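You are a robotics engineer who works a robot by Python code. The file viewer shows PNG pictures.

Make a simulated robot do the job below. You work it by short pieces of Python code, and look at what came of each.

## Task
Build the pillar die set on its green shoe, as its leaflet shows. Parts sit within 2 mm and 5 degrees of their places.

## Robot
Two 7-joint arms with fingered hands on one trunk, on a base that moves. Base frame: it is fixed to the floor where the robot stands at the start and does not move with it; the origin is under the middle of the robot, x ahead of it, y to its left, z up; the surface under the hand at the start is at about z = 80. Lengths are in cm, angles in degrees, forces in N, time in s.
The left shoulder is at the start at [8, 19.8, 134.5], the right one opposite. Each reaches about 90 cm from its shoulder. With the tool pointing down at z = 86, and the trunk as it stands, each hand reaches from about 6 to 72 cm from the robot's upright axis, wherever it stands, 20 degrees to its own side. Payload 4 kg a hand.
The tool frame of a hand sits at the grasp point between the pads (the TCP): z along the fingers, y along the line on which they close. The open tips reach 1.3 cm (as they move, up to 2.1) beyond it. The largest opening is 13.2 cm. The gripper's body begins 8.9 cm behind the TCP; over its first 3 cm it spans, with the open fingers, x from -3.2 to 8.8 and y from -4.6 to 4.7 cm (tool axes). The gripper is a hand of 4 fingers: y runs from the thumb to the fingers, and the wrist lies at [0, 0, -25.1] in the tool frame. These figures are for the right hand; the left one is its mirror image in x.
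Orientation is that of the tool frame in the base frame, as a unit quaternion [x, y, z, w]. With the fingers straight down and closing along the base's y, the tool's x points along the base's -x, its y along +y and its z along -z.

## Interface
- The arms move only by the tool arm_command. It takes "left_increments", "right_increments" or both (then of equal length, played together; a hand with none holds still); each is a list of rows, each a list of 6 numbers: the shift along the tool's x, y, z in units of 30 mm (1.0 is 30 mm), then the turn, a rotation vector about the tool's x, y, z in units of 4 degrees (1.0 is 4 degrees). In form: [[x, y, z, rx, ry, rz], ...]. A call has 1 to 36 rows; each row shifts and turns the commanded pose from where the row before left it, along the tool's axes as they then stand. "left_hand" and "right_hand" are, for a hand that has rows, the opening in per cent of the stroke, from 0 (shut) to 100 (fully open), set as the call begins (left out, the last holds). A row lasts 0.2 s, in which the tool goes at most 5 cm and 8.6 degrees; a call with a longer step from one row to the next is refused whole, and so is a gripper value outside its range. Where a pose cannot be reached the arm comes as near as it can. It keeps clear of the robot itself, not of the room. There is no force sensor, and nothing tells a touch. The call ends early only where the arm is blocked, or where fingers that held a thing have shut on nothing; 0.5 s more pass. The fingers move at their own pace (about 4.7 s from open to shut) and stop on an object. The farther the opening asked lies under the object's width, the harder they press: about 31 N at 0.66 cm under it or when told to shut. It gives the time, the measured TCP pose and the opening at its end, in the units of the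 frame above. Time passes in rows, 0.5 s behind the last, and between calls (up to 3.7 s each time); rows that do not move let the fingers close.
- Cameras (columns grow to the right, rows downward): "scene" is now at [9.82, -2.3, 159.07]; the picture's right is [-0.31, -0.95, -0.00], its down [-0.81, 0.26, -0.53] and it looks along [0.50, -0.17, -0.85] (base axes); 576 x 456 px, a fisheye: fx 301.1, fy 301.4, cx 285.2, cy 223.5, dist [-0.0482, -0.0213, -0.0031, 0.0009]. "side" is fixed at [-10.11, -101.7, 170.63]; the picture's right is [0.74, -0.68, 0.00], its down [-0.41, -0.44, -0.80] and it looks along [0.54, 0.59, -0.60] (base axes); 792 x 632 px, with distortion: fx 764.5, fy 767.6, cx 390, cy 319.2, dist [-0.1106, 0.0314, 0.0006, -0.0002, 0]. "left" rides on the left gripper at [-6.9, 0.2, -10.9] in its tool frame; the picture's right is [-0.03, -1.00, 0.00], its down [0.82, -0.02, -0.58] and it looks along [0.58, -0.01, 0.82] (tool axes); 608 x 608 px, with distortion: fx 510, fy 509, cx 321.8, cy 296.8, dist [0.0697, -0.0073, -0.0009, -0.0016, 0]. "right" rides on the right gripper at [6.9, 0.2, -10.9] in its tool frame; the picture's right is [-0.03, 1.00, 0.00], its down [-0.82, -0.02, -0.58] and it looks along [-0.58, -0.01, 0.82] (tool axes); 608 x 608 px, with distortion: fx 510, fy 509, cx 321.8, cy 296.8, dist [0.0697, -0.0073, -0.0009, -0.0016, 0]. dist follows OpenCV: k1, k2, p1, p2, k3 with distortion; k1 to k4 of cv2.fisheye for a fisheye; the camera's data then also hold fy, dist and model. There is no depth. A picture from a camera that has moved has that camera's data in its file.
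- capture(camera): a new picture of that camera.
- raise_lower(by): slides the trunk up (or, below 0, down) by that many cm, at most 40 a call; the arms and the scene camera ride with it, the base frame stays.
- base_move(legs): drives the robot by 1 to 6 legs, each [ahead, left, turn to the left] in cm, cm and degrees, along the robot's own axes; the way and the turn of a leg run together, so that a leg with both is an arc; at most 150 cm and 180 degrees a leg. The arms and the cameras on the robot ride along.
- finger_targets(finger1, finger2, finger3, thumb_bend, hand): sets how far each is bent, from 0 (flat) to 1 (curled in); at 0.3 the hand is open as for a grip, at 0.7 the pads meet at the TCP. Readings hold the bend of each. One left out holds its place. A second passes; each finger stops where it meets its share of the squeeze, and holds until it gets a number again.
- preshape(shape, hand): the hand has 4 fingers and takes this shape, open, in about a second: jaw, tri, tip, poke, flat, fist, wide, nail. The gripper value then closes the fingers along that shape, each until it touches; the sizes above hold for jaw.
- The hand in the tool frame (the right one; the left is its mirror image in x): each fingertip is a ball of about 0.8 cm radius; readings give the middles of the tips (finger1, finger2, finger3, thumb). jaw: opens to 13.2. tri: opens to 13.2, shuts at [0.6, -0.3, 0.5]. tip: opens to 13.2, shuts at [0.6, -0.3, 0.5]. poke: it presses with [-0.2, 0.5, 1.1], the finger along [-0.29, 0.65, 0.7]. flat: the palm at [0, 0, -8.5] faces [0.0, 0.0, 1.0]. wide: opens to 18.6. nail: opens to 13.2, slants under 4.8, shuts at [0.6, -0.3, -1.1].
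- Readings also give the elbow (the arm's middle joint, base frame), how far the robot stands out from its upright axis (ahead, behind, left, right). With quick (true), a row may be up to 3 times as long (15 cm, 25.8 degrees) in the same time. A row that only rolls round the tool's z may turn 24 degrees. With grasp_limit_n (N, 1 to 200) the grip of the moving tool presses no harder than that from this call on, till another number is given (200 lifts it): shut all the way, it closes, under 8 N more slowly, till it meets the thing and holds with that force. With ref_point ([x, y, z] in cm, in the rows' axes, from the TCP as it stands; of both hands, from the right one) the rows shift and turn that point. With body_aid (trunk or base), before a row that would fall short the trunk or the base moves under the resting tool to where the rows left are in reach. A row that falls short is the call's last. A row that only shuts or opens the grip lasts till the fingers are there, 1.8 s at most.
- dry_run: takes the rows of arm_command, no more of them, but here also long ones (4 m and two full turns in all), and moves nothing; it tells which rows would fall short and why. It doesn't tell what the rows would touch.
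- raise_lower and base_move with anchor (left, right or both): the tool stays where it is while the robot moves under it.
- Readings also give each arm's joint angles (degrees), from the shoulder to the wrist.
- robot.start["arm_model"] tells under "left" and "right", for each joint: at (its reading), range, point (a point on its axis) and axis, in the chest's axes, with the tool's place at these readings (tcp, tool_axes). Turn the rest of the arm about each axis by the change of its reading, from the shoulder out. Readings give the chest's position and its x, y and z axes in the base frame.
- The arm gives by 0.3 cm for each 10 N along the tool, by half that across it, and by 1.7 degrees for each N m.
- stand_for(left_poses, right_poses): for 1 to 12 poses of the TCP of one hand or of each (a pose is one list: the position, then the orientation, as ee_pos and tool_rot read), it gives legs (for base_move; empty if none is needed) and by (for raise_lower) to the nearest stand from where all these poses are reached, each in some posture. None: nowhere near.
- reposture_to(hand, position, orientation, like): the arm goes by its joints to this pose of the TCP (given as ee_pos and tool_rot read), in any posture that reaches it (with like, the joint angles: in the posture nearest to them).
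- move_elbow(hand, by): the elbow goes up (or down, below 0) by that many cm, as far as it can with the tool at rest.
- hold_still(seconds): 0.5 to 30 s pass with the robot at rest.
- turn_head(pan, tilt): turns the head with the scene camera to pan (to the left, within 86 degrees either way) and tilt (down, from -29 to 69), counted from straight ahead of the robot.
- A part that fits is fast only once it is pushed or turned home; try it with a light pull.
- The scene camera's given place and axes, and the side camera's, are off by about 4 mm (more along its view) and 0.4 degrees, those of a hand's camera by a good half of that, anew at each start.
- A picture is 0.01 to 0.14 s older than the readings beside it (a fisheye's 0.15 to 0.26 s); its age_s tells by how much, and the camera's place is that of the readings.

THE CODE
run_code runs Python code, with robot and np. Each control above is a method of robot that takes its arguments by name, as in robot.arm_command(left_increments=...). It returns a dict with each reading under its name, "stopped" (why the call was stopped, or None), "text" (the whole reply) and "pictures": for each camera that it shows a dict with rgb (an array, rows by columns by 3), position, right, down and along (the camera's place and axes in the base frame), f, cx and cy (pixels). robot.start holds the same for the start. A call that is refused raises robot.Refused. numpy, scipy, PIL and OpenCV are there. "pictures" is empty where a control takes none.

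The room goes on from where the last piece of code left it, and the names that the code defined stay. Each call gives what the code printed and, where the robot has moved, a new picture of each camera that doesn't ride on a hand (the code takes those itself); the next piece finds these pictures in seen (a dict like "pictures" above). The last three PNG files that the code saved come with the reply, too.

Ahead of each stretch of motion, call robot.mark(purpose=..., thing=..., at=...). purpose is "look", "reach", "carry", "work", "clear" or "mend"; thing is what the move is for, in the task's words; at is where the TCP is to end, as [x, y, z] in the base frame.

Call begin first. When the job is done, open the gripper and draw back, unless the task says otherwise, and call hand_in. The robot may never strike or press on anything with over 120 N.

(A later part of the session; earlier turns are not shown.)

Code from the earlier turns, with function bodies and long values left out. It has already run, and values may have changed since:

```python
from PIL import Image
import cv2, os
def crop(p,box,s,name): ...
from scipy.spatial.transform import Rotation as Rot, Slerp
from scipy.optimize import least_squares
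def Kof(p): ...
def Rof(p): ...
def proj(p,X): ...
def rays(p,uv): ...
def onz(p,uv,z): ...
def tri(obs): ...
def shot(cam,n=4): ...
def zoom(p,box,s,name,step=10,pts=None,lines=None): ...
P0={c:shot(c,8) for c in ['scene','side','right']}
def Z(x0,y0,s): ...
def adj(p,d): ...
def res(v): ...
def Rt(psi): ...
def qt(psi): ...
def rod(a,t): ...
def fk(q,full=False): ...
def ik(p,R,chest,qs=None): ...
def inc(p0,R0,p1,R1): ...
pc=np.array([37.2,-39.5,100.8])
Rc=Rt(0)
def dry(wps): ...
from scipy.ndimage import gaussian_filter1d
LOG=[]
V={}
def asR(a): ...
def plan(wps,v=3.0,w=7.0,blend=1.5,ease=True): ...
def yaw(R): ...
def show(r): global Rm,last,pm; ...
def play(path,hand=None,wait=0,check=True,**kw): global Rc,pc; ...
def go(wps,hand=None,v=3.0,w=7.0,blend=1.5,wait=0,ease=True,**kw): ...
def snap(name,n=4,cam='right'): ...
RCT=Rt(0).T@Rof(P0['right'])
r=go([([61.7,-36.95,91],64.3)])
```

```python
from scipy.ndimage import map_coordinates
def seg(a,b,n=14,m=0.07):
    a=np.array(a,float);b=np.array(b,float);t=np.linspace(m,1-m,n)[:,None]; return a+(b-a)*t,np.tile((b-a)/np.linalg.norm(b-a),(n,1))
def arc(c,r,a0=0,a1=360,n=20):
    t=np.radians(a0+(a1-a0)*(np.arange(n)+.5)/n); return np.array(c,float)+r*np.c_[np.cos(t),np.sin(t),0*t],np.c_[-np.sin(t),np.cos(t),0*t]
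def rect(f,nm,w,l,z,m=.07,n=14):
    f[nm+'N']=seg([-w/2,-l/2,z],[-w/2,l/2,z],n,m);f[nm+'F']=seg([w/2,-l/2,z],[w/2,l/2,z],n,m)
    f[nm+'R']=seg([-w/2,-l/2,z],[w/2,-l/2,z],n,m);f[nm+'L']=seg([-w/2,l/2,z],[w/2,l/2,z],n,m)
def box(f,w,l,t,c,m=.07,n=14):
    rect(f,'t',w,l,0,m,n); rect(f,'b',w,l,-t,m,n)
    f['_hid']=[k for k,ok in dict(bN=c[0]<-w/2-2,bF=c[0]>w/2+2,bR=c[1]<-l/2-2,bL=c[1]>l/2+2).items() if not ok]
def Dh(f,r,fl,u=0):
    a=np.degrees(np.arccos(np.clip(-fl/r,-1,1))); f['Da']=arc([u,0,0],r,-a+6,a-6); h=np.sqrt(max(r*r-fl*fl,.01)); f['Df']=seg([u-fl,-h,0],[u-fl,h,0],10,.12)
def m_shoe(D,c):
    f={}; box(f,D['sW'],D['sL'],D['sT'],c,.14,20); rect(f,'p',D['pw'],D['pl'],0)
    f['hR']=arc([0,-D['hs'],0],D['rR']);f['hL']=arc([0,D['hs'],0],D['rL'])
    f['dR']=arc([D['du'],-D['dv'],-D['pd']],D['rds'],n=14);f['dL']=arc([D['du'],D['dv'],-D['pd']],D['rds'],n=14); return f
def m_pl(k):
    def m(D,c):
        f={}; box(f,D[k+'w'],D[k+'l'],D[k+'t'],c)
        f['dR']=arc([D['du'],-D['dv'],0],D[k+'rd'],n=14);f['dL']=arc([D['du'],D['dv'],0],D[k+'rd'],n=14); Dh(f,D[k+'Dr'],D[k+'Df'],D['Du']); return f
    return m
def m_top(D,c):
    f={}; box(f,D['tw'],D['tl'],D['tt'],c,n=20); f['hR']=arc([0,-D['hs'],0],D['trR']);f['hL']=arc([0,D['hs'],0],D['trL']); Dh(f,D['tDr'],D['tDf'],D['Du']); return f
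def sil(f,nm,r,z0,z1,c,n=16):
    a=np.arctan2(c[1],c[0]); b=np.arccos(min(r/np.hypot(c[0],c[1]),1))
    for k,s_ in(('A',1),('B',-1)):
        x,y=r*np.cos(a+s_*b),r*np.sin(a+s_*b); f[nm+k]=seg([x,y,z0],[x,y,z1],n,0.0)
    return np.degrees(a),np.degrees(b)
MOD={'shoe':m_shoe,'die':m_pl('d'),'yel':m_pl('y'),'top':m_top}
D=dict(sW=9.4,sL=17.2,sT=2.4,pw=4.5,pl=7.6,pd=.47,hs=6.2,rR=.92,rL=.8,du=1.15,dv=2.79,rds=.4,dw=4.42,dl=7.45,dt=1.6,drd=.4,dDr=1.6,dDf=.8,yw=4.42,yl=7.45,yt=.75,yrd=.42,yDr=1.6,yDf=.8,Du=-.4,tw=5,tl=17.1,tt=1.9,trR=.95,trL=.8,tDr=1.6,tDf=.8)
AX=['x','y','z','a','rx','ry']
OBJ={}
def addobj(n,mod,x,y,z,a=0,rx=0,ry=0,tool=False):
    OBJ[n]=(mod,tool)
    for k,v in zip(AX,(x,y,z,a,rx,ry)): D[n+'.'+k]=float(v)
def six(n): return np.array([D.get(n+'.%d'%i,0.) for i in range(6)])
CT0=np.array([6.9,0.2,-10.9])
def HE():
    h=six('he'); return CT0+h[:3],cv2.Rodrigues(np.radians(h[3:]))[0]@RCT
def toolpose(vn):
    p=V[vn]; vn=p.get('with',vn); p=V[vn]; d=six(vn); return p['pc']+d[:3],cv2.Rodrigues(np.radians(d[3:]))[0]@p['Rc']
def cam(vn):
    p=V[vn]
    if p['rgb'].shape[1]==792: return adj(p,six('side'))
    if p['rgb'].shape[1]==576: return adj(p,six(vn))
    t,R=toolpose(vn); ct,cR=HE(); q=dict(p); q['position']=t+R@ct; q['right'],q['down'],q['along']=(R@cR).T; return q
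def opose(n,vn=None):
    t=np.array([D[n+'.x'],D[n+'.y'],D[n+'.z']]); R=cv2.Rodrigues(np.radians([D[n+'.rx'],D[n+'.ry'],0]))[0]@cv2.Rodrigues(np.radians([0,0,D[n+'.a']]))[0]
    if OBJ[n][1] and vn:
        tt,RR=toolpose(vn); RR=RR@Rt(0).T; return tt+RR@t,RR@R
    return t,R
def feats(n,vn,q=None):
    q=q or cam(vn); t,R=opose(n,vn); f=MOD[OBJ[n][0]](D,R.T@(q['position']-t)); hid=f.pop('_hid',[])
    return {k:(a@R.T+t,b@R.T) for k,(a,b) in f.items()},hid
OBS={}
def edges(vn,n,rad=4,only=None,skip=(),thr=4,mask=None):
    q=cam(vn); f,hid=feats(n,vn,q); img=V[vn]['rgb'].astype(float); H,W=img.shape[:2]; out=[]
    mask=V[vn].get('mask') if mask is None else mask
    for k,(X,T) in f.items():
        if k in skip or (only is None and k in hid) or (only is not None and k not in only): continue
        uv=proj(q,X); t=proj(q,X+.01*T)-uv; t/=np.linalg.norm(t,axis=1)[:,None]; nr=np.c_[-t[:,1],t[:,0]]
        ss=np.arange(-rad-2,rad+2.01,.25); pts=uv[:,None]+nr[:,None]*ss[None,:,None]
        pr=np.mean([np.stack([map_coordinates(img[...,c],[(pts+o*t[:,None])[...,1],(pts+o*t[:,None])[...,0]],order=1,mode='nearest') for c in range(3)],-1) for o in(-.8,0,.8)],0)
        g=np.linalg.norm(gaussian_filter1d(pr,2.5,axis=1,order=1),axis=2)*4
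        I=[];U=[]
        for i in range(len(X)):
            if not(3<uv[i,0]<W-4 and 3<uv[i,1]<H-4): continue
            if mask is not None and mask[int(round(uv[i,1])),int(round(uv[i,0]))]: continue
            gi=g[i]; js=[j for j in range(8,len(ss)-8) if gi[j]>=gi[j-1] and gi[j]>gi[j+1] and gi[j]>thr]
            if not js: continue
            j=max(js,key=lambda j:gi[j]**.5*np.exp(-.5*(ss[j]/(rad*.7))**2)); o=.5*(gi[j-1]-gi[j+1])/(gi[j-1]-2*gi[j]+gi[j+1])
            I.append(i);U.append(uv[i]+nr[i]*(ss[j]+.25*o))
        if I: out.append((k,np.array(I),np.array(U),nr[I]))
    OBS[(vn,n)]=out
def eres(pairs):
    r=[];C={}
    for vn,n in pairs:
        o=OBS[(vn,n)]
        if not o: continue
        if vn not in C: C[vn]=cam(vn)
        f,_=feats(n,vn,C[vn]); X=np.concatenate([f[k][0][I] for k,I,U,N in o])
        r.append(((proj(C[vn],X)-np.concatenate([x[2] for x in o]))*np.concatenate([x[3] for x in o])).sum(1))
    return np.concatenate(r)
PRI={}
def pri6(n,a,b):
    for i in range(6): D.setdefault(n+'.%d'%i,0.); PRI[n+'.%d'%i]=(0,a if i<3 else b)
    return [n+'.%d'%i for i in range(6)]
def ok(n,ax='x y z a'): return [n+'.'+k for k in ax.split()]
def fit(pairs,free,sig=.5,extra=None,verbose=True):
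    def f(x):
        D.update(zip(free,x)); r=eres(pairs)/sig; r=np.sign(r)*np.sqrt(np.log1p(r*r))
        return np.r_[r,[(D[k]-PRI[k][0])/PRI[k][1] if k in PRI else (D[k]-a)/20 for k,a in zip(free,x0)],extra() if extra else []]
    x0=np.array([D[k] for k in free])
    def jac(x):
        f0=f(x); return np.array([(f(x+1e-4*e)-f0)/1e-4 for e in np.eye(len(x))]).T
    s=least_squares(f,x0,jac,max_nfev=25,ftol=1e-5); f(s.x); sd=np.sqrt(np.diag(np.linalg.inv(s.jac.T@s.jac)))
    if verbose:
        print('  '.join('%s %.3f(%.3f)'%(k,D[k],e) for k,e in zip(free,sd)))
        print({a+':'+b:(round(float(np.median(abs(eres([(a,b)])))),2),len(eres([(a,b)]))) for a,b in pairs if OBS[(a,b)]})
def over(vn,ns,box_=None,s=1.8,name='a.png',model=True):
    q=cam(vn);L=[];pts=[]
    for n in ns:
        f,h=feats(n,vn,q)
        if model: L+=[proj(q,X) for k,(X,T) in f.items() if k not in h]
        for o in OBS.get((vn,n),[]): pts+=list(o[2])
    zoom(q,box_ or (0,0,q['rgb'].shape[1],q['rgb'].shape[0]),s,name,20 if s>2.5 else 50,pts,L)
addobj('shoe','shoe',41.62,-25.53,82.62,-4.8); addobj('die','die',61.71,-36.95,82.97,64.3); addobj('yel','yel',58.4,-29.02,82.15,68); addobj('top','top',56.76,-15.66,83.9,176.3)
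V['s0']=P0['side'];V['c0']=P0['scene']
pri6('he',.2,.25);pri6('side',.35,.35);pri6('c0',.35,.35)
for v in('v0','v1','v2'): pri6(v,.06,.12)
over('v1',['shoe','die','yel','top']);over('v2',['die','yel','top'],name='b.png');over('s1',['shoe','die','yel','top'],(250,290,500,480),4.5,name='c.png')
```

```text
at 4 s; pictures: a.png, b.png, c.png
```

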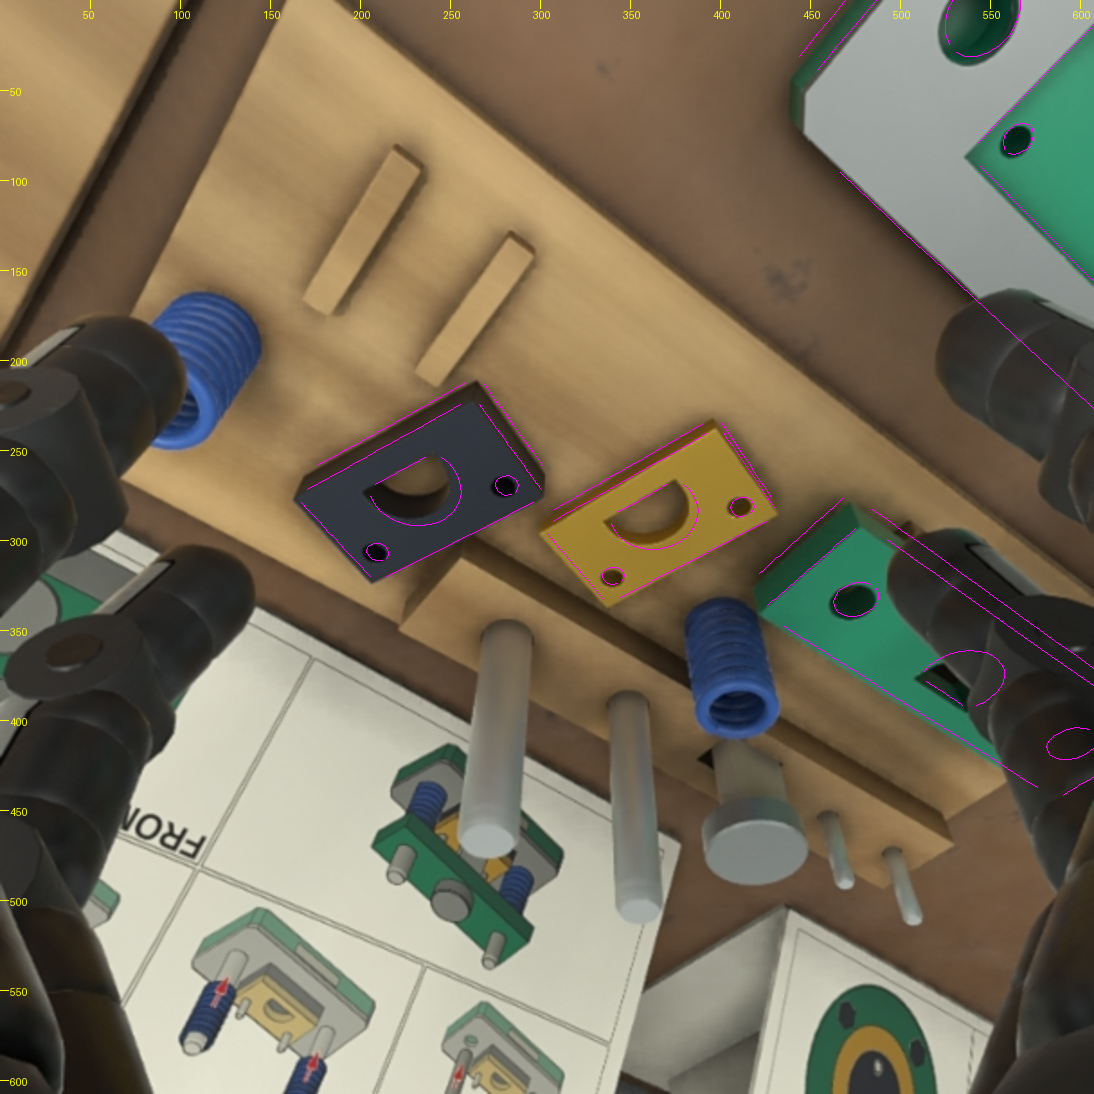

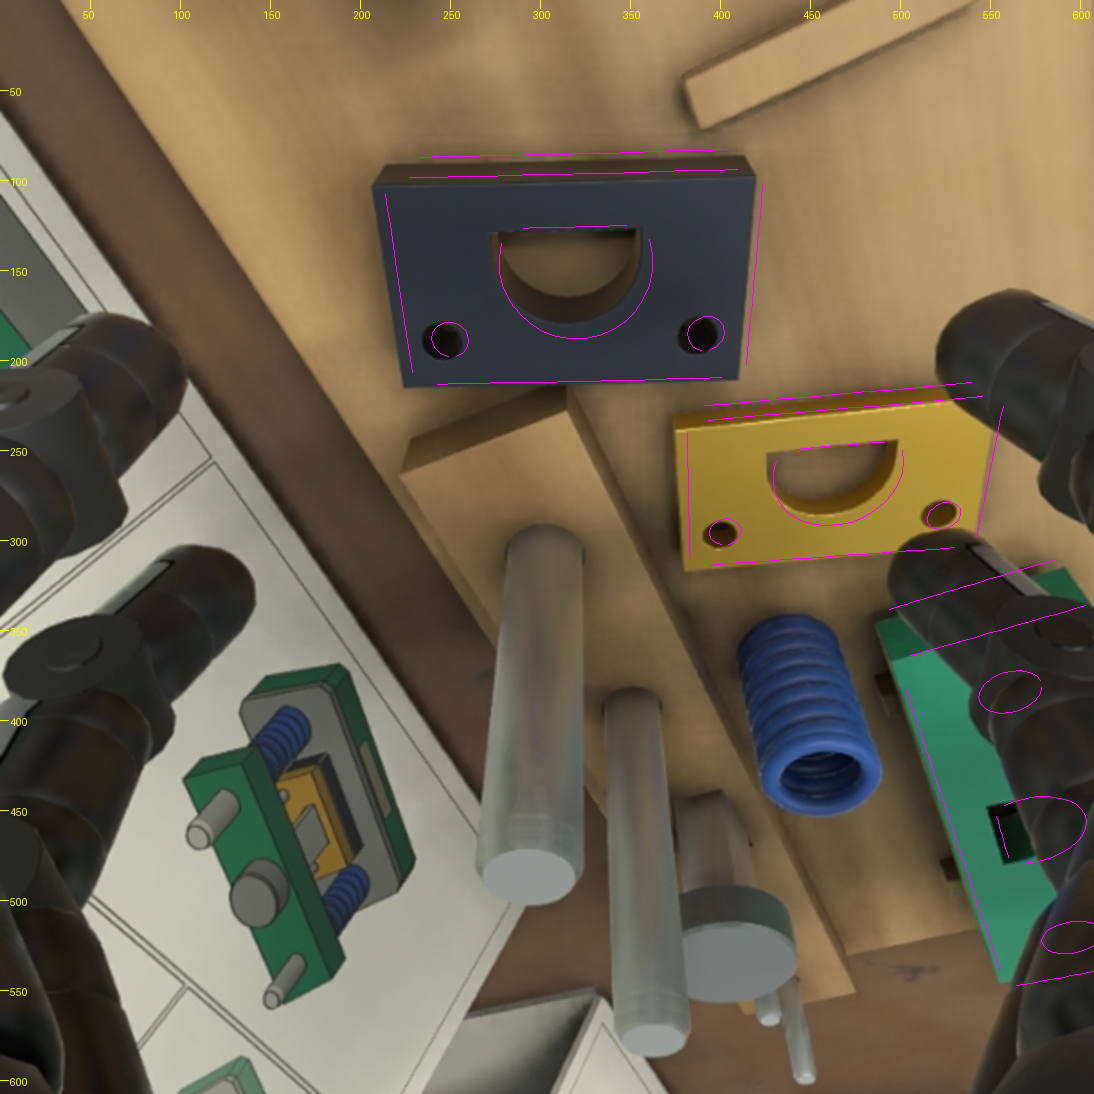

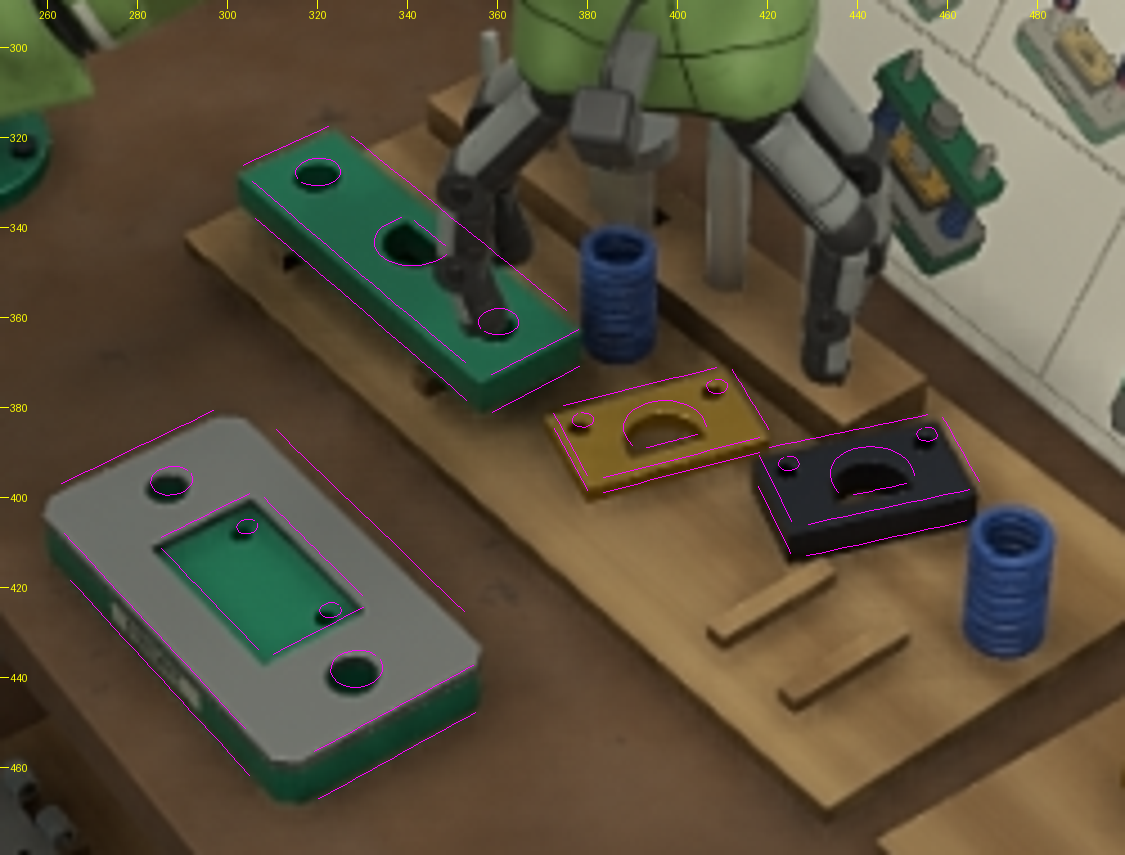

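```python
def setmask(vn,polys,s=1.,o=(0,0)):
    m=np.zeros(V[vn]['rgb'].shape[:2],np.uint8)
    for pl in polys: cv2.fillPoly(m,[(np.array(pl)/s+o).round().astype(np.int32)],1)
    V[vn]['mask']=cv2.dilate(m,np.ones((5,5),np.uint8))>0
fm=[[(0,360),(100,305),(170,325),(195,385),(130,460),(130,560),(210,535),(262,595),(180,720),(100,900),(150,1094),(0,1094)],[(1094,320),(1020,282),(950,305),(928,365),(1030,460),(1060,590),(980,525),(905,535),(880,590),(970,700),(1045,870),(975,1094),(1094,1094)]]
setmask('v1',fm,1.8);setmask('v2',fm,1.8)
setmask('v0',[[(608,170),(592,185),(592,215),(608,240)],[(608,290),(570,295),(553,315),(566,400),(572,480),(540,570),(530,608),(608,608)]])
setmask('s1',[[(435,170),(510,100),(540,130),(535,260),(510,335),(470,335),(435,270)]],4.5,(250,290))
D.update(Du=-.72,dDf=.33,yDf=.33,tDf=.33,dDr=1.5,yDr=1.5,tDr=1.5,sW=9.2,sL=16.9,dl=7.5,dw=4.36,yl=7.5,yw=4.36,tw=4.8,tl=16.9)
D['side.4']=-.15
for k,v in zip(range(6),[-0.09,-0.019,-0.033,0.201,0.193,-0.17]): D['c0.%d'%k]=v
D['die.x']+=.1;D['die.y']-=.03;D['yel.x']+=.1
PAIRS=[('v0','shoe'),('v0','die'),('v0','yel'),('v0','top'),('v1','shoe'),('v1','die'),('v1','yel'),('v1','top'),('v2','die'),('v2','yel'),('v2','top'),('s1','shoe'),('s1','die'),('s1','yel'),('s1','top'),('c0','shoe'),('c0','top'),('c0','die')]
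def names6(n): return [n+'.%d'%i for i in range(6)]
DIM=[k for k in D if '.' not in k]
for k in DIM: PRI[k]=(D[k],.3)
FREE=DIM+sum([names6(n) for n in('he','side','c0','v0','v1','v2')],[])+sum([ok(n) for n in('shoe','die','yel','top')],[])
import time;t0=time.time()
for it,rad in enumerate((5,3,2)):
    for a,b in PAIRS: edges(a,b,rad if a[0]=='v' else max(rad/2,1.5),skip=('dR','dL','Da','Df') if a[0]!='v' else ())
    fit(PAIRS,FREE,sig=(1.5,.7,.5)[it],verbose=it==2)
print(time.time()-t0)
def rep(vn):
    p=V[vn]; Rr_=Rof(p)@RCT.T; print(vn,'reported-cmd',p['position']-Rr_@CT0-p['pc'],np.degrees(Rot.from_matrix(Rr_@p['Rc'].T).as_rotvec()),'fit',six(vn))
for v in('v0','v1','v2'): rep(v)
over('v1',['shoe','die','yel','top']);over('v2',['die','yel','top'],(190,70,570,330),3,name='b.png');over('v0',['shoe','die','yel','top'],(300,50,608,460),3,name='c.png')
```

```text
sW 8.988(0.025)  sL 16.981(0.046)  sT 2.168(0.024)  pw 4.462(0.015)  pl 7.653(0.027)  pd 0.463(0.021)  hs 6.190(0.018)  rR 0.966(0.006)  rL 0.762(0.020)  du 1.097(0.005)  dv 2.799(0.008)  rds 0.407(0.005)  dw 4.381(0.014)  dl 7.576(0.022)  dt 1.548(0.013)  drd 0.424(0.004)  dDr 1.538(0.007)  dDf 0.435(0.010)  yw 4.414(0.014)  yl 7.604(0.021)  yt 0.753(0.011)  yrd 0.425(0.004)  yDr 1.575(0.008)  yDf 0.477(0.011)  Du -0.810(0.009)  tw 4.998(0.021)  tl 17.011(0.049)  tt 1.563(0.013)  trR 0.921(0.023)  trL 0.816(0.009)  tDr 1.515(0.018)  tDf 0.410(0.014)  he.0 -0.022(0.089)  he.1 0.230(0.093)  he.2 0.050(0.173)  he.3 0.113(0.095)  he.4 -0.207(0.087)  he.5 -0.064(0.145)  side.0 0.045(0.255)  side.1 0.002(0.253)  side.2 0.335(0.234)  side.3 -0.088(0.073)  side.4 -0.197(0.096)  side.5 0.173(0.132)  c0.0 -0.018(0.214)  c0.1 0.273(0.222)  c0.2 -0.156(0.230)  c0.3 0.190(0.137)  c0.4 0.141(0.151)  c0.5 -0.226(0.145)  v0.0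 0.044(0.053)  v0.1 0.002(0.053)  v0.2 -0.053(0.043)  v0.3 -0.053(0.086)  v0.4 0.110(0.087)  v0.5 0.021(0.072)  v1.0 -0.052(0.040)  v1.1 -0.002(0.038)  v1.2 0.021(0.038)  v1.3 -0.017(0.081)  v1.4 0.013(0.088)  v1.5 0.080(0.072)  v2.0 0.032(0.053)  v2.1 0.018(0.052)  v2.2 0.036(0.043)  v2.3 0.180(0.087)  v2.4 -0.042(0.100)  v2.5 -0.083(0.076)  shoe.x 41.654(0.077)  shoe.y -25.308(0.078)  shoe.z 82.549(0.204)  shoe.a -4.389(0.148)  die.x 61.832(0.096)  die.y -36.713(0.093)  die.z 82.953(0.206)  die.a 64.344(0.153)  yel.x 58.491(0.088)  yel.y -28.750(0.085)  yel.z 82.139(0.208)  yel.a 69.565(0.160)  top.x 56.827(0.087)  top.y -15.429(0.088)  top.z 83.920(0.207)  top.a 176.354(0.150)
{'v0:shoe': (0.09, 150), 'v0:die': (0.15, 142), 'v0:yel': (0.09, 142), 'v0:top': (0.06, 42), 'v1:shoe': (0.08, 69), 'v1:die': (0.08, 142), 'v1:yel': (0.08, 134), 'v1:top': (0.09, 92), 'v2:die': (0.14, 128), 'v2:yel': (0.13, 114), 'v2:top': (0.17, 40), 's1:shoe': (0.07, 216), 's1:die': (0.1, 83), 's1:yel': (0.12, 84), 's1:top': (0.05, 130), 'c0:shoe': (0.16, 214), 'c0:top': (0.13, 140), 'c0:die': (0.22, 81)}
13.28597354888916
v0 reported-cmd [ 0.09 -0.02 -0.05] [0. 0. 0.] fit [ 0.044  0.002 -0.053 -0.053  0.11   0.021]
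v1 reported-cmd [ 0.003 -0.008  0.03 ] [-0.07  -0.145  0.016] fit [-0.052 -0.002  0.021 -0.017  0.013  0.08 ]
v2 reported-cmd [-0.092 -0.036 -0.014] [ 0.205 -0.074  0.083] fit [ 0.032  0.018  0.036  0.18  -0.042 -0.083]
at 4 s; pictures: a.png, b.png, c.png
```

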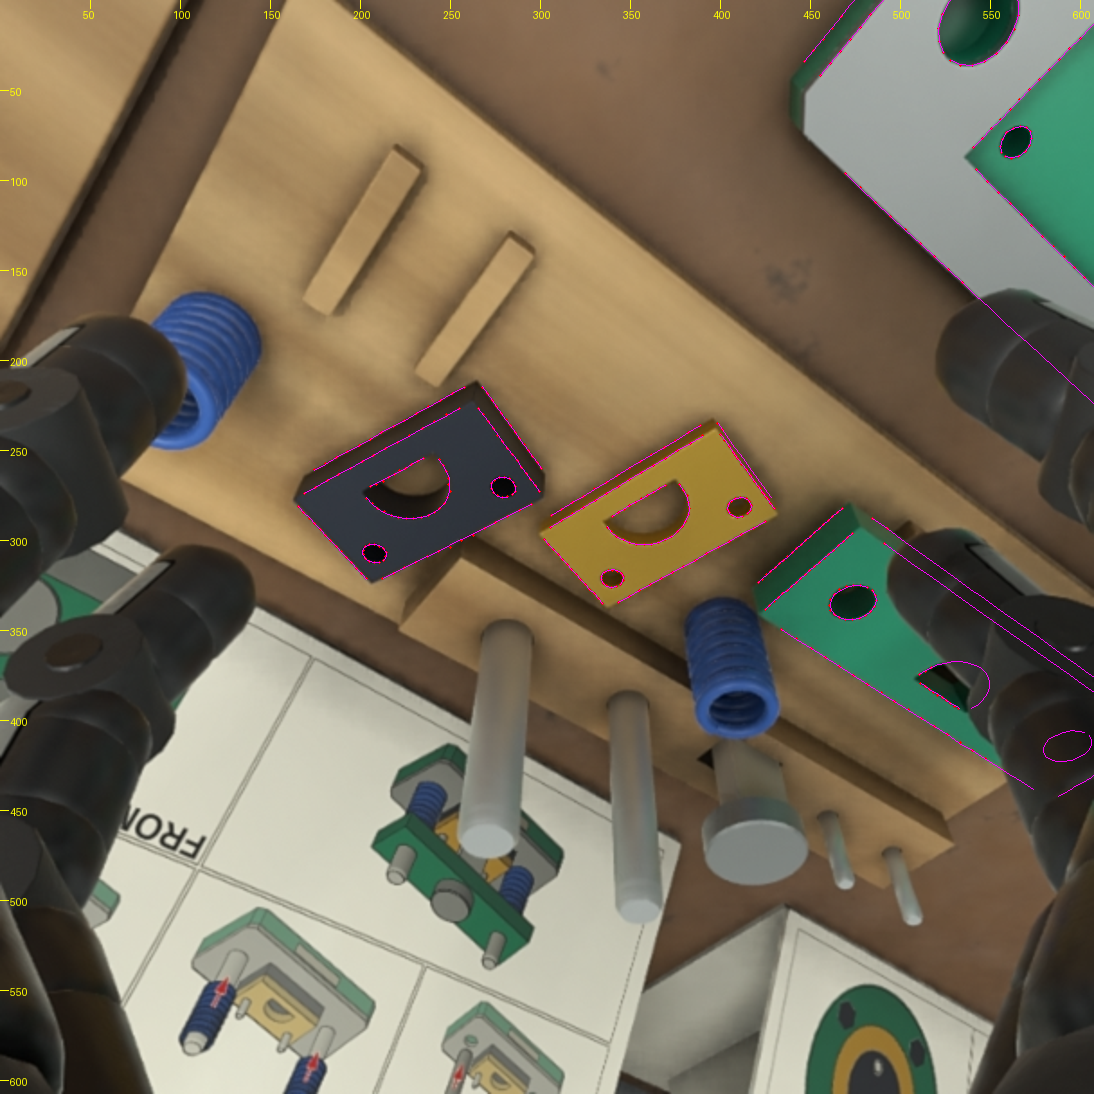

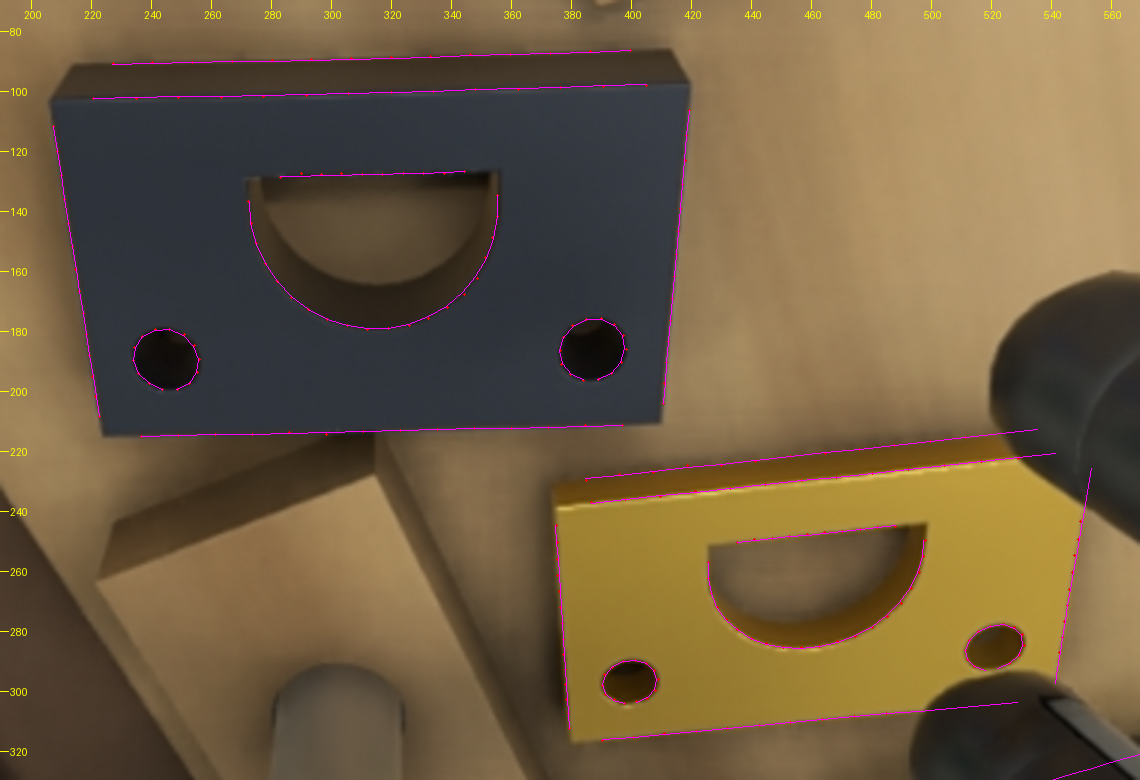

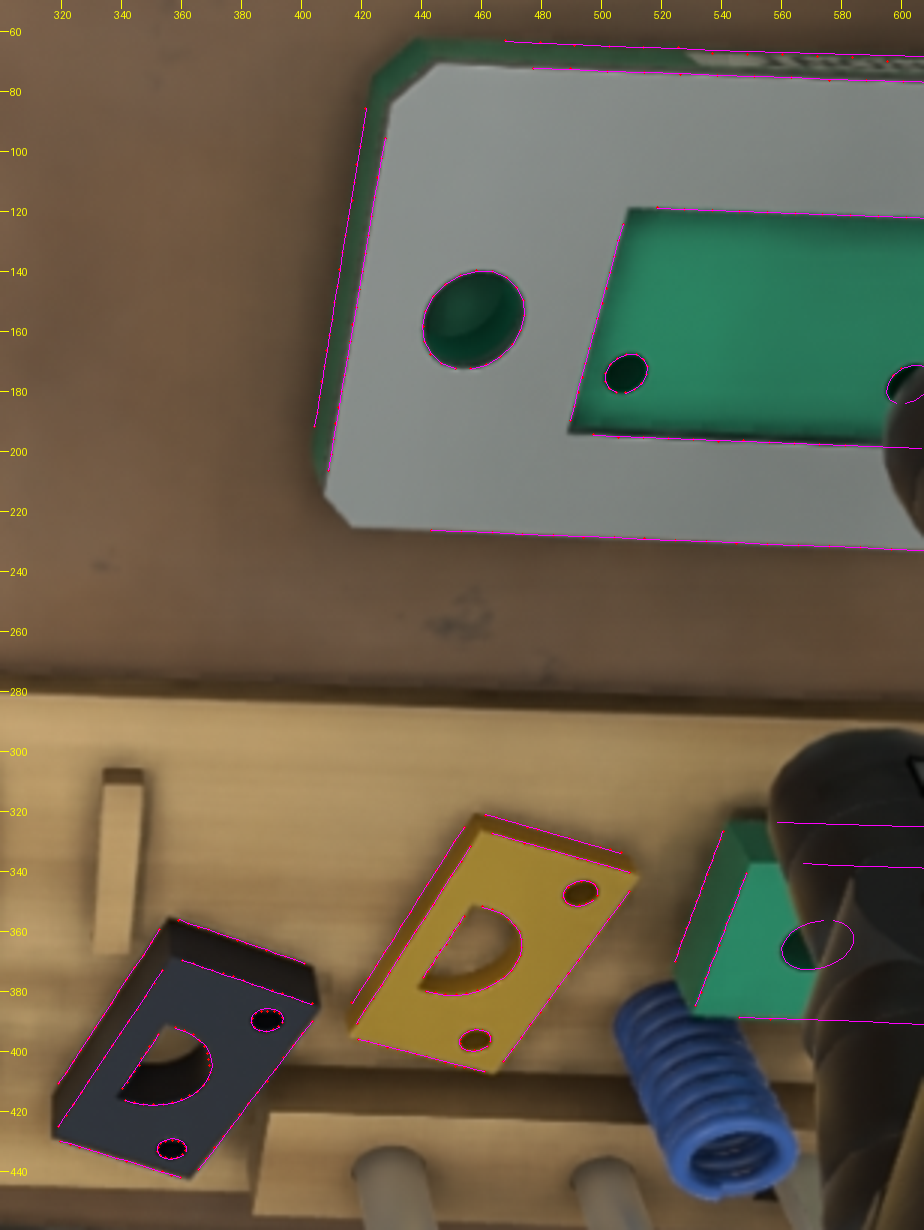

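```python
def sph(c0,r,c,dirn,span=80,n=14):
    v=c0-c; d=np.linalg.norm(v); v/=d; cc=c0-v*r*r/d; rr=r*np.sqrt(1-r*r/d/d)
    e1=dirn-v*(dirn@v); e1/=np.linalg.norm(e1); e2=np.cross(v,e1); t=np.radians(np.linspace(-span,span,n))[:,None]
    return cc+rr*(np.cos(t)*e1+np.sin(t)*e2),-np.sin(t)*e1+np.cos(t)*e2
def m_tips(k):
    def m(D,c):
        f={}
        for i,(sx,sy) in enumerate([(1,1),(-1,1),(-1,-1),(1,-1)]):
            f['f%d'%i]=sph(np.array([-sx*1.8,sy*D[k+'y'],-D[k+'z']]),D['ftr'],c,np.array([0,-sy*.45,-.9]))
        return f
    return m
MOD['tA']=m_tips('fA'); D.update(fAy=5.62,fAz=.5,ftr=.8); addobj('tipsA','tA',0,0,0,tool=True)
PRI.update(fAy=(5.62,.03),fAz=(.5,.02),ftr=(.8,.1))
def m_pin(k):
    def m(D,c):
        f={}; sil(f,'s',D[k+'r'],-D[k+'c']-.1,-D[k+'v'],c); a=np.degrees(np.arctan2(c[1],c[0])); f['top']=arc([0,0,0],D[k+'rt'],n=24); return f
    return m
for k in('pb','ps','dow'): MOD[k]=m_pin(k)
D.update(pbr=.93,pbrt=.78,pbc=.4,pbv=8.3,psr=.78,psrt=.63,psc=.4,psv=8.3,dowr=.38,dowrt=.28,dowc=.3,dowv=3.)
def m_spr(D,c):
    f={}; a,b=sil(f,'s',D['spr'],-.3,-D['sph']+.3,c,24); f['top']=arc([0,0,-.12],D['sprt'],a+b,a+360-b,16); f['bot']=arc([0,0,-D['sph']+.12],D['sprt'],a-b,a+b,16); return f
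MOD['spr']=m_spr; D.update(spr=1.45,sprt=1.45,sph=4.9)
def m_pun(D,c):
    f={}; a,b=sil(f,'s',D['pur'],-.15,-D['put']+.15,c,6); f['top']=arc([0,0,0],D['pur'],n=30); f['bot']=arc([0,0,-D['put']],D['pur'],a-b+5,a+b-5,16); return f
MOD['pun']=m_pun; D.update(pur=1.9,put=1.1)
addobj('pb','pb',65.5,-30.87,92.25);addobj('ps','ps',66,-24.9,92.25);addobj('d2','dow',66.75,-13.35,86.5);addobj('d1','dow',67.05,-9.1,86.5)
addobj('sp1','spr',60.85,-44.85,86.3);addobj('sp2','spr',61.58,-23.26,86.3);addobj('pun','pun',66.2,-18.8,87.5)
RO=['pb','ps','d1','d2','sp1','sp2','pun']
over('v1',RO+['tipsA']);over('v2',RO,name='b.png');over('v0',RO,(200,330,608,608),3,name='c.png')
```

```text
at 4 s; pictures: a.png, b.png, c.png
```

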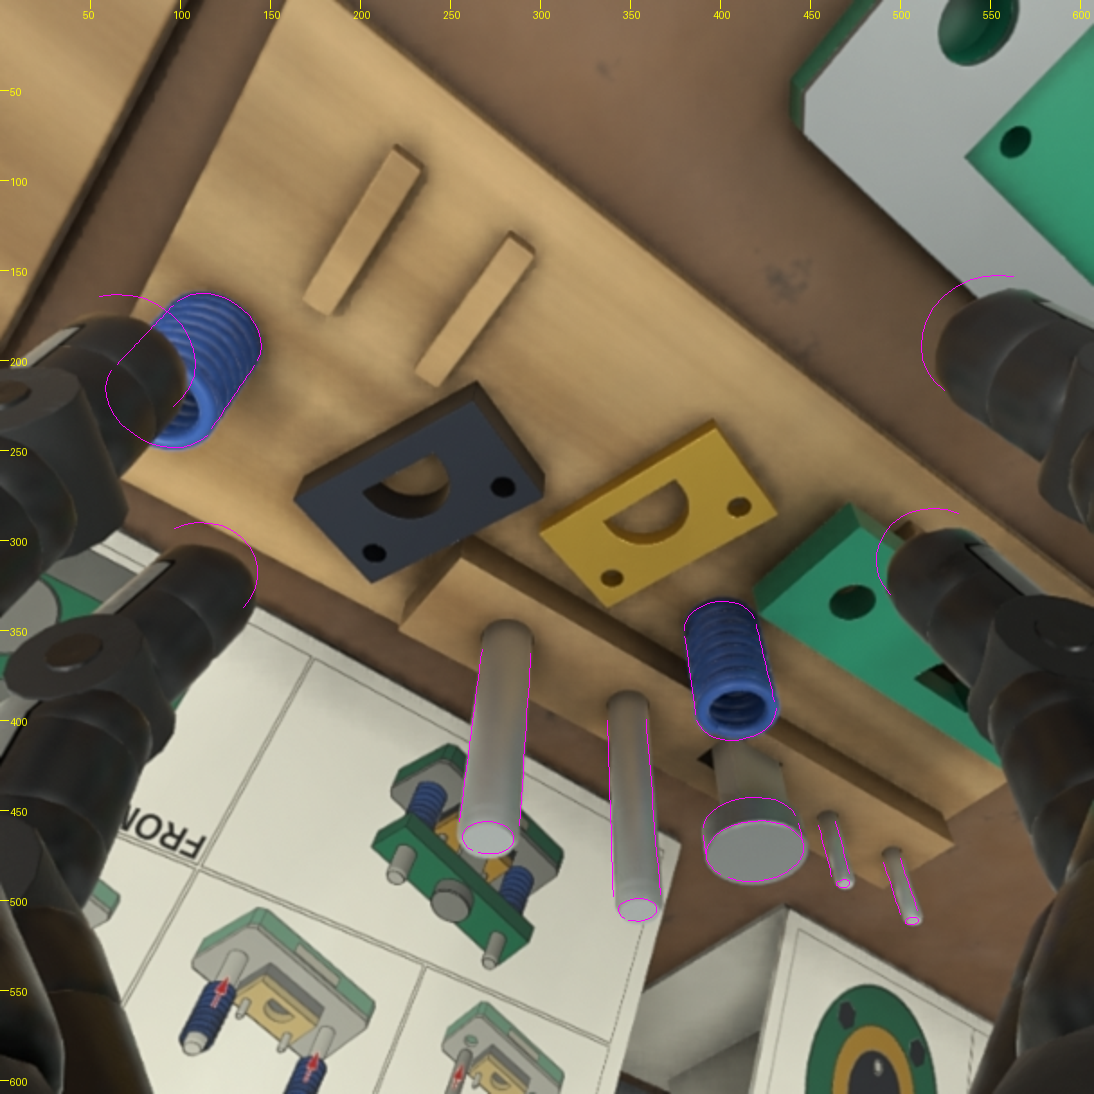

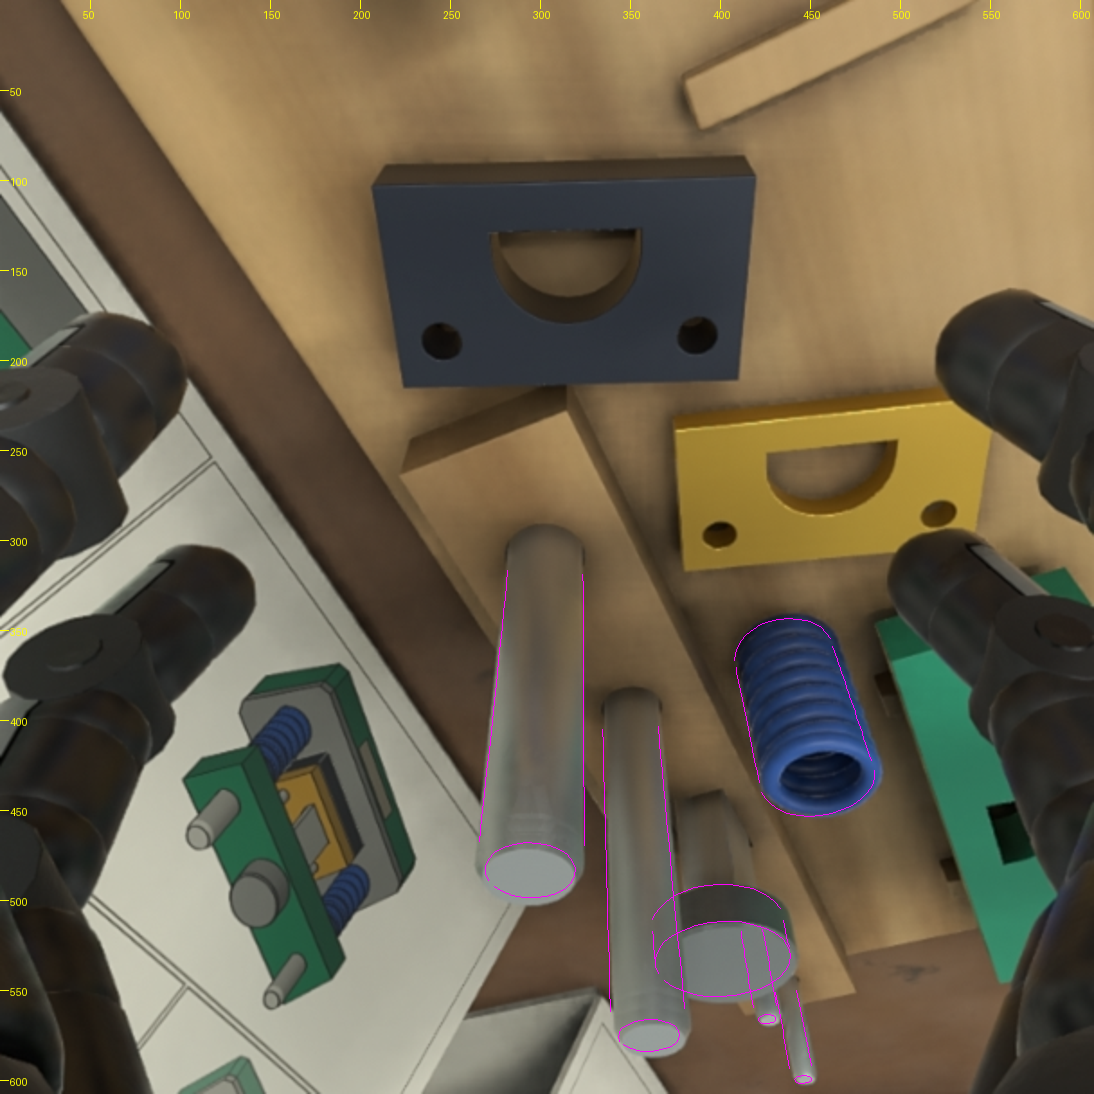

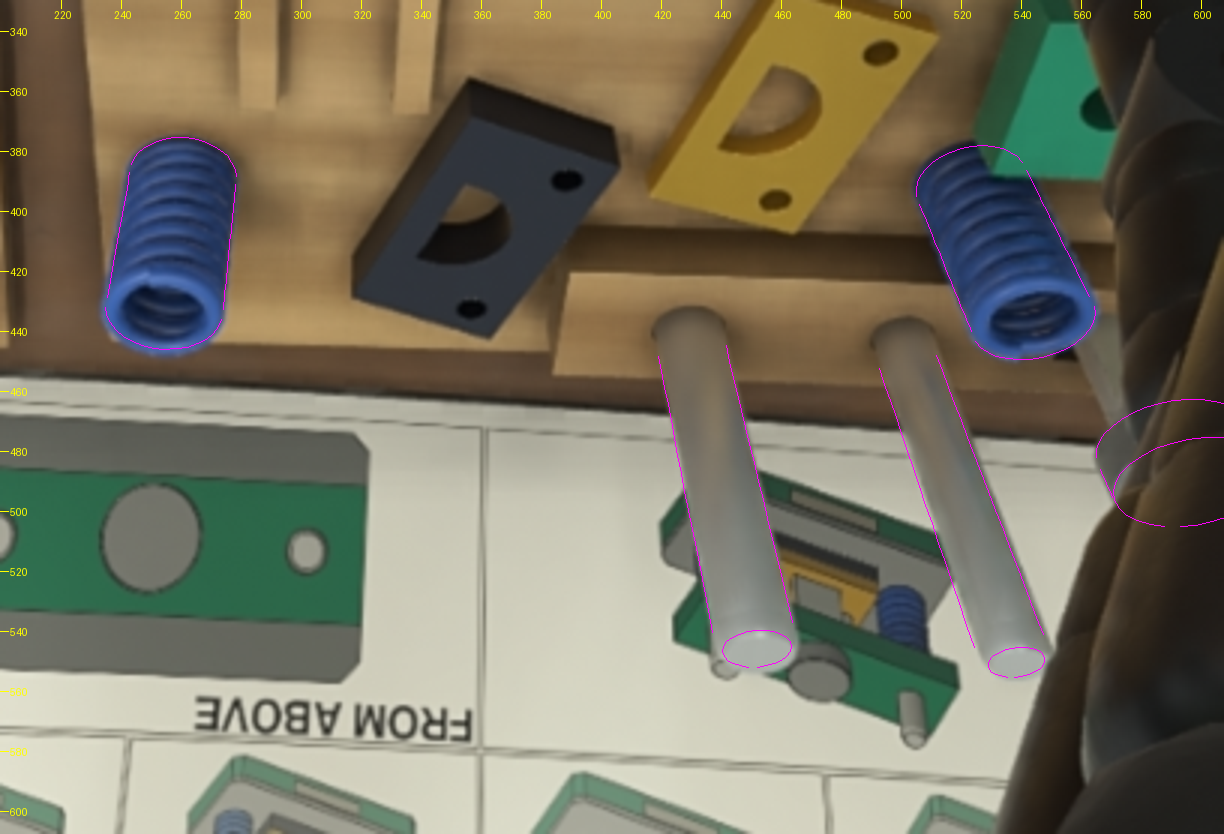

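```python
NOM=np.zeros((608,608),bool)
D.update(ftr=.75,fAz=.2,fAy=5.6); PRI.update(fAy=(5.62,1),fAz=(.5,1),ftr=(.8,1))
for rad in(10,5,3):
    edges('v2','tipsA',rad,mask=NOM,thr=8); fit([('v2','tipsA')],['fAy','fAz','ftr']+ok('tipsA','x y'),sig=1,verbose=rad==3)
over('v2',['tipsA'],(0,130,608,380),2.2)
RP=[(v,o) for v in('v0','v1','v2') for o in RO if (v,o) not in[('v0','pun'),('v0','d1'),('v0','d2'),('v2','sp1'),('v2','d2')]]+[('s0',o) for o in RO if o!='d1']
RF=sum([ok(o,'x y z') for o in RO],[])+'pbr pbrt psr psrt dowr dowrt spr sprt sph pur put'.split()
for rad in(4,3,2):
    for a,b in RP: edges(a,b,rad if a[0]=='v' else 1.5,thr=3)
    fit(RP,RF,verbose=rad==2)
over('v2',RO,(240,280,520,608),3.5,name='b.png');over('v1',RO,(240,320,540,540),4,name='c.png')
```

```text
fAy 5.541(0.023)  fAz -0.120(0.042)  ftr 0.794(0.010)  tipsA.x -0.040(0.025)  tipsA.y 0.068(0.006)
{'v2:tipsA': (0.51, 55)}
pb.x 65.541(0.006)  pb.y -30.838(0.006)  pb.z 92.364(0.006)  ps.x 65.928(0.006)  ps.y -24.849(0.008)  ps.z 92.352(0.006)  d1.x 66.966(0.010)  d1.y -9.046(0.022)  d1.z 86.520(0.013)  d2.x 66.434(0.179)  d2.y -13.577(0.224)  d2.z 86.804(0.186)  sp1.x 60.845(0.013)  sp1.y -44.868(0.004)  sp1.z 86.431(0.021)  sp2.x 61.431(0.004)  sp2.y -23.316(0.007)  sp2.z 86.383(0.012)  pun.x 66.074(0.013)  pun.y -18.855(0.020)  pun.z 87.667(0.015)  pbr 0.955(0.003)  pbrt 0.806(0.004)  psr 0.804(0.003)  psrt 0.658(0.005)  dowr 0.400(0.004)  dowrt 0.316(0.006)  spr 1.509(0.003)  sprt 1.492(0.007)  sph 5.005(0.021)  pur 2.001(0.006)  put 1.106(0.011)
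{'v0:pb': (0.24, 56), 'v0:ps': (0.17, 44), 'v0:sp1': (0.18, 80), 'v0:sp2': (0.27, 72), 'v1:pb': (0.13, 54), 'v1:ps': (0.19, 56), 'v1:d1': (0.16, 56), 'v1:d2': (0.15, 56), 'v1:sp1': (0.16, 52), 'v1:sp2': (0.23, 80), 'v1:pun': (0.13, 58), 'v2:pb': (0.09, 56), 'v2:ps': (0.16, 56), 'v2:d1': (0.13, 56), 'v2:sp2': (0.29, 80), 'v2:pun': (0.25, 43), 's0:pb': (0.19, 56), 's0:ps': (0.17, 56), 's0:d2': (0.23, 56), 's0:sp1': (0.1, 79), 's0:sp2': (0.13, 79), 's0:pun': (0.15, 56)}
at 4 s; pictures: a.png, b.png, c.png
```

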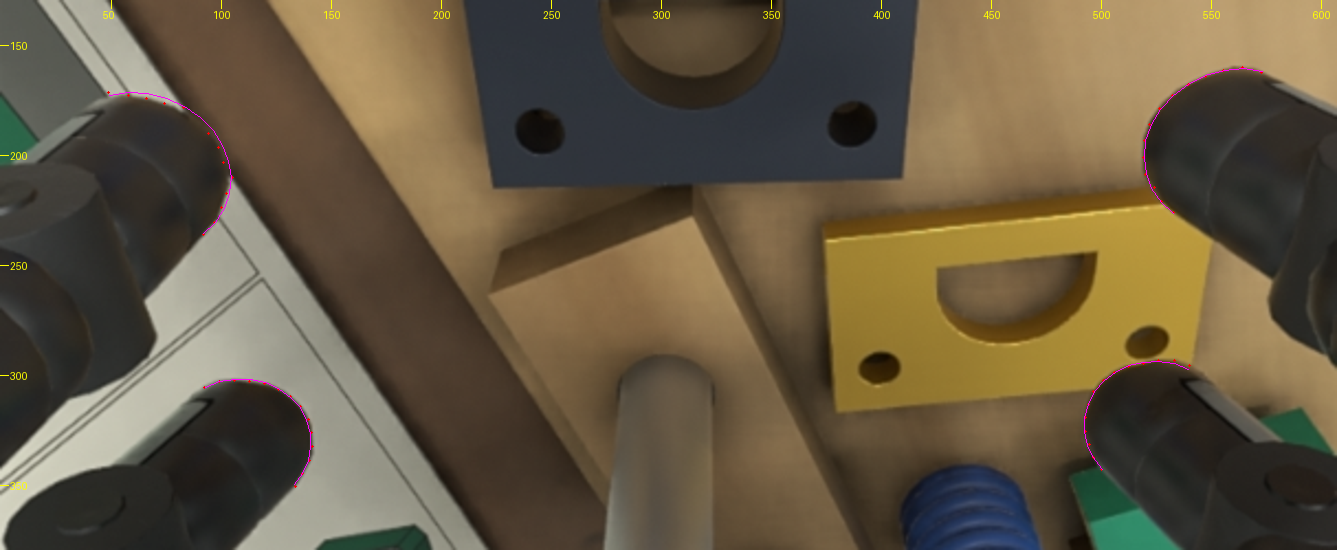

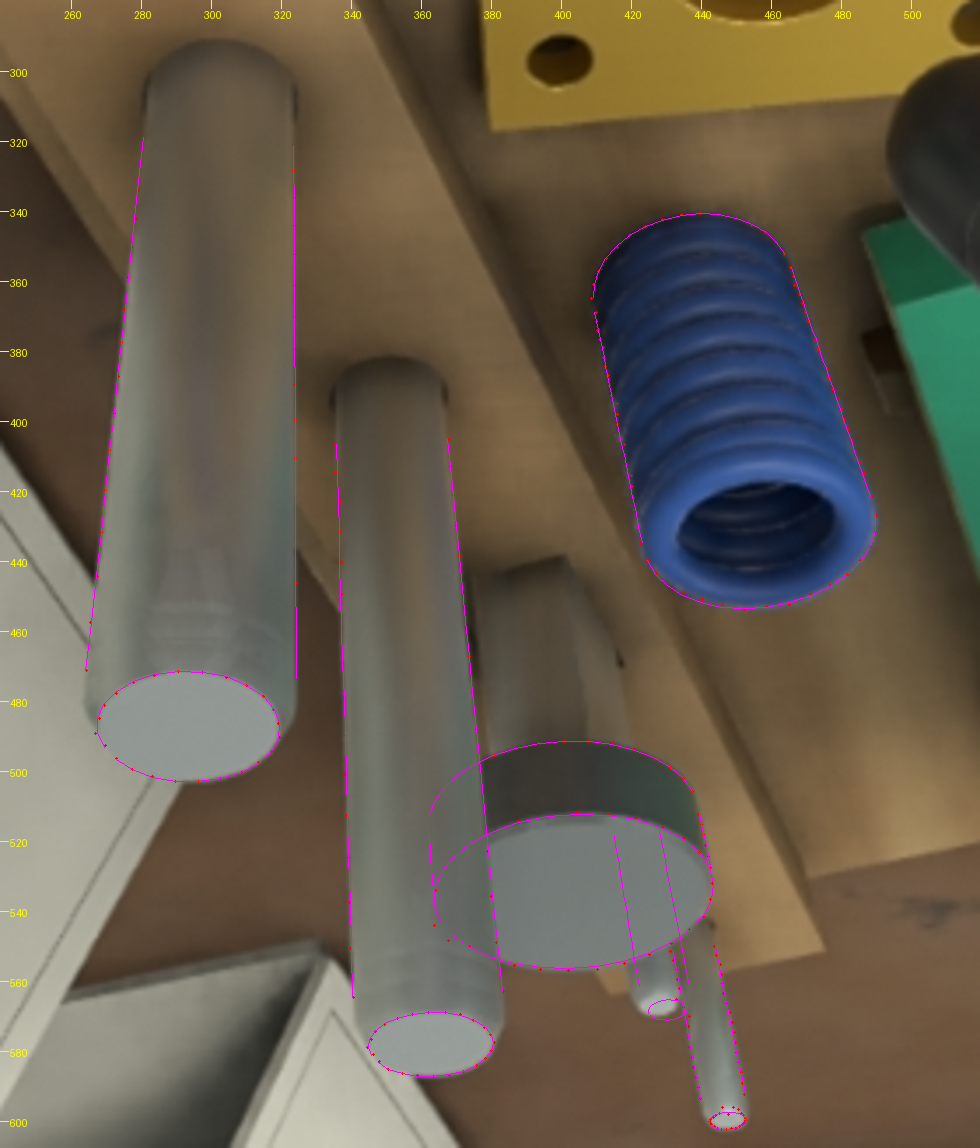

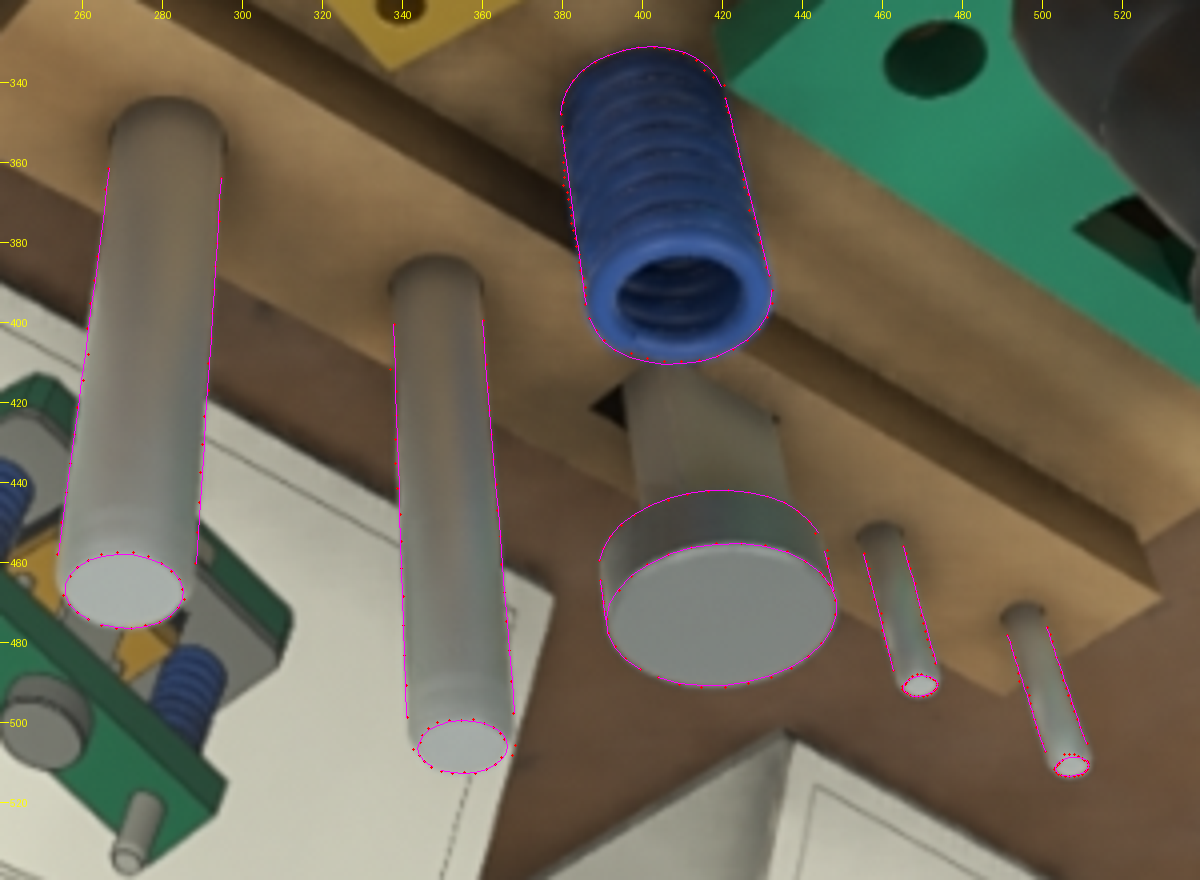

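```python
V['s2']=shot('side',8); V['s2']['with']='v2'; V['s1']['with']='v1'; V['s0']['with']='v0'
sv={k:D[k] for k in('fAy','fAz','ftr')}
D.update(fAy=5.6,fAz=.5,ftr=.8)
over('s1',['tipsA'],(335,290,455,390),9,name='a.png');over('s2',['tipsA'],(385,290,505,390),9,name='b.png')
D.update(fAy=7.4); over('s0',['tipsA'],(270,310,410,445),8,name='c.png')
D.update(sv)
```

```text
at 4 s; pictures: a.png, b.png, c.png
```

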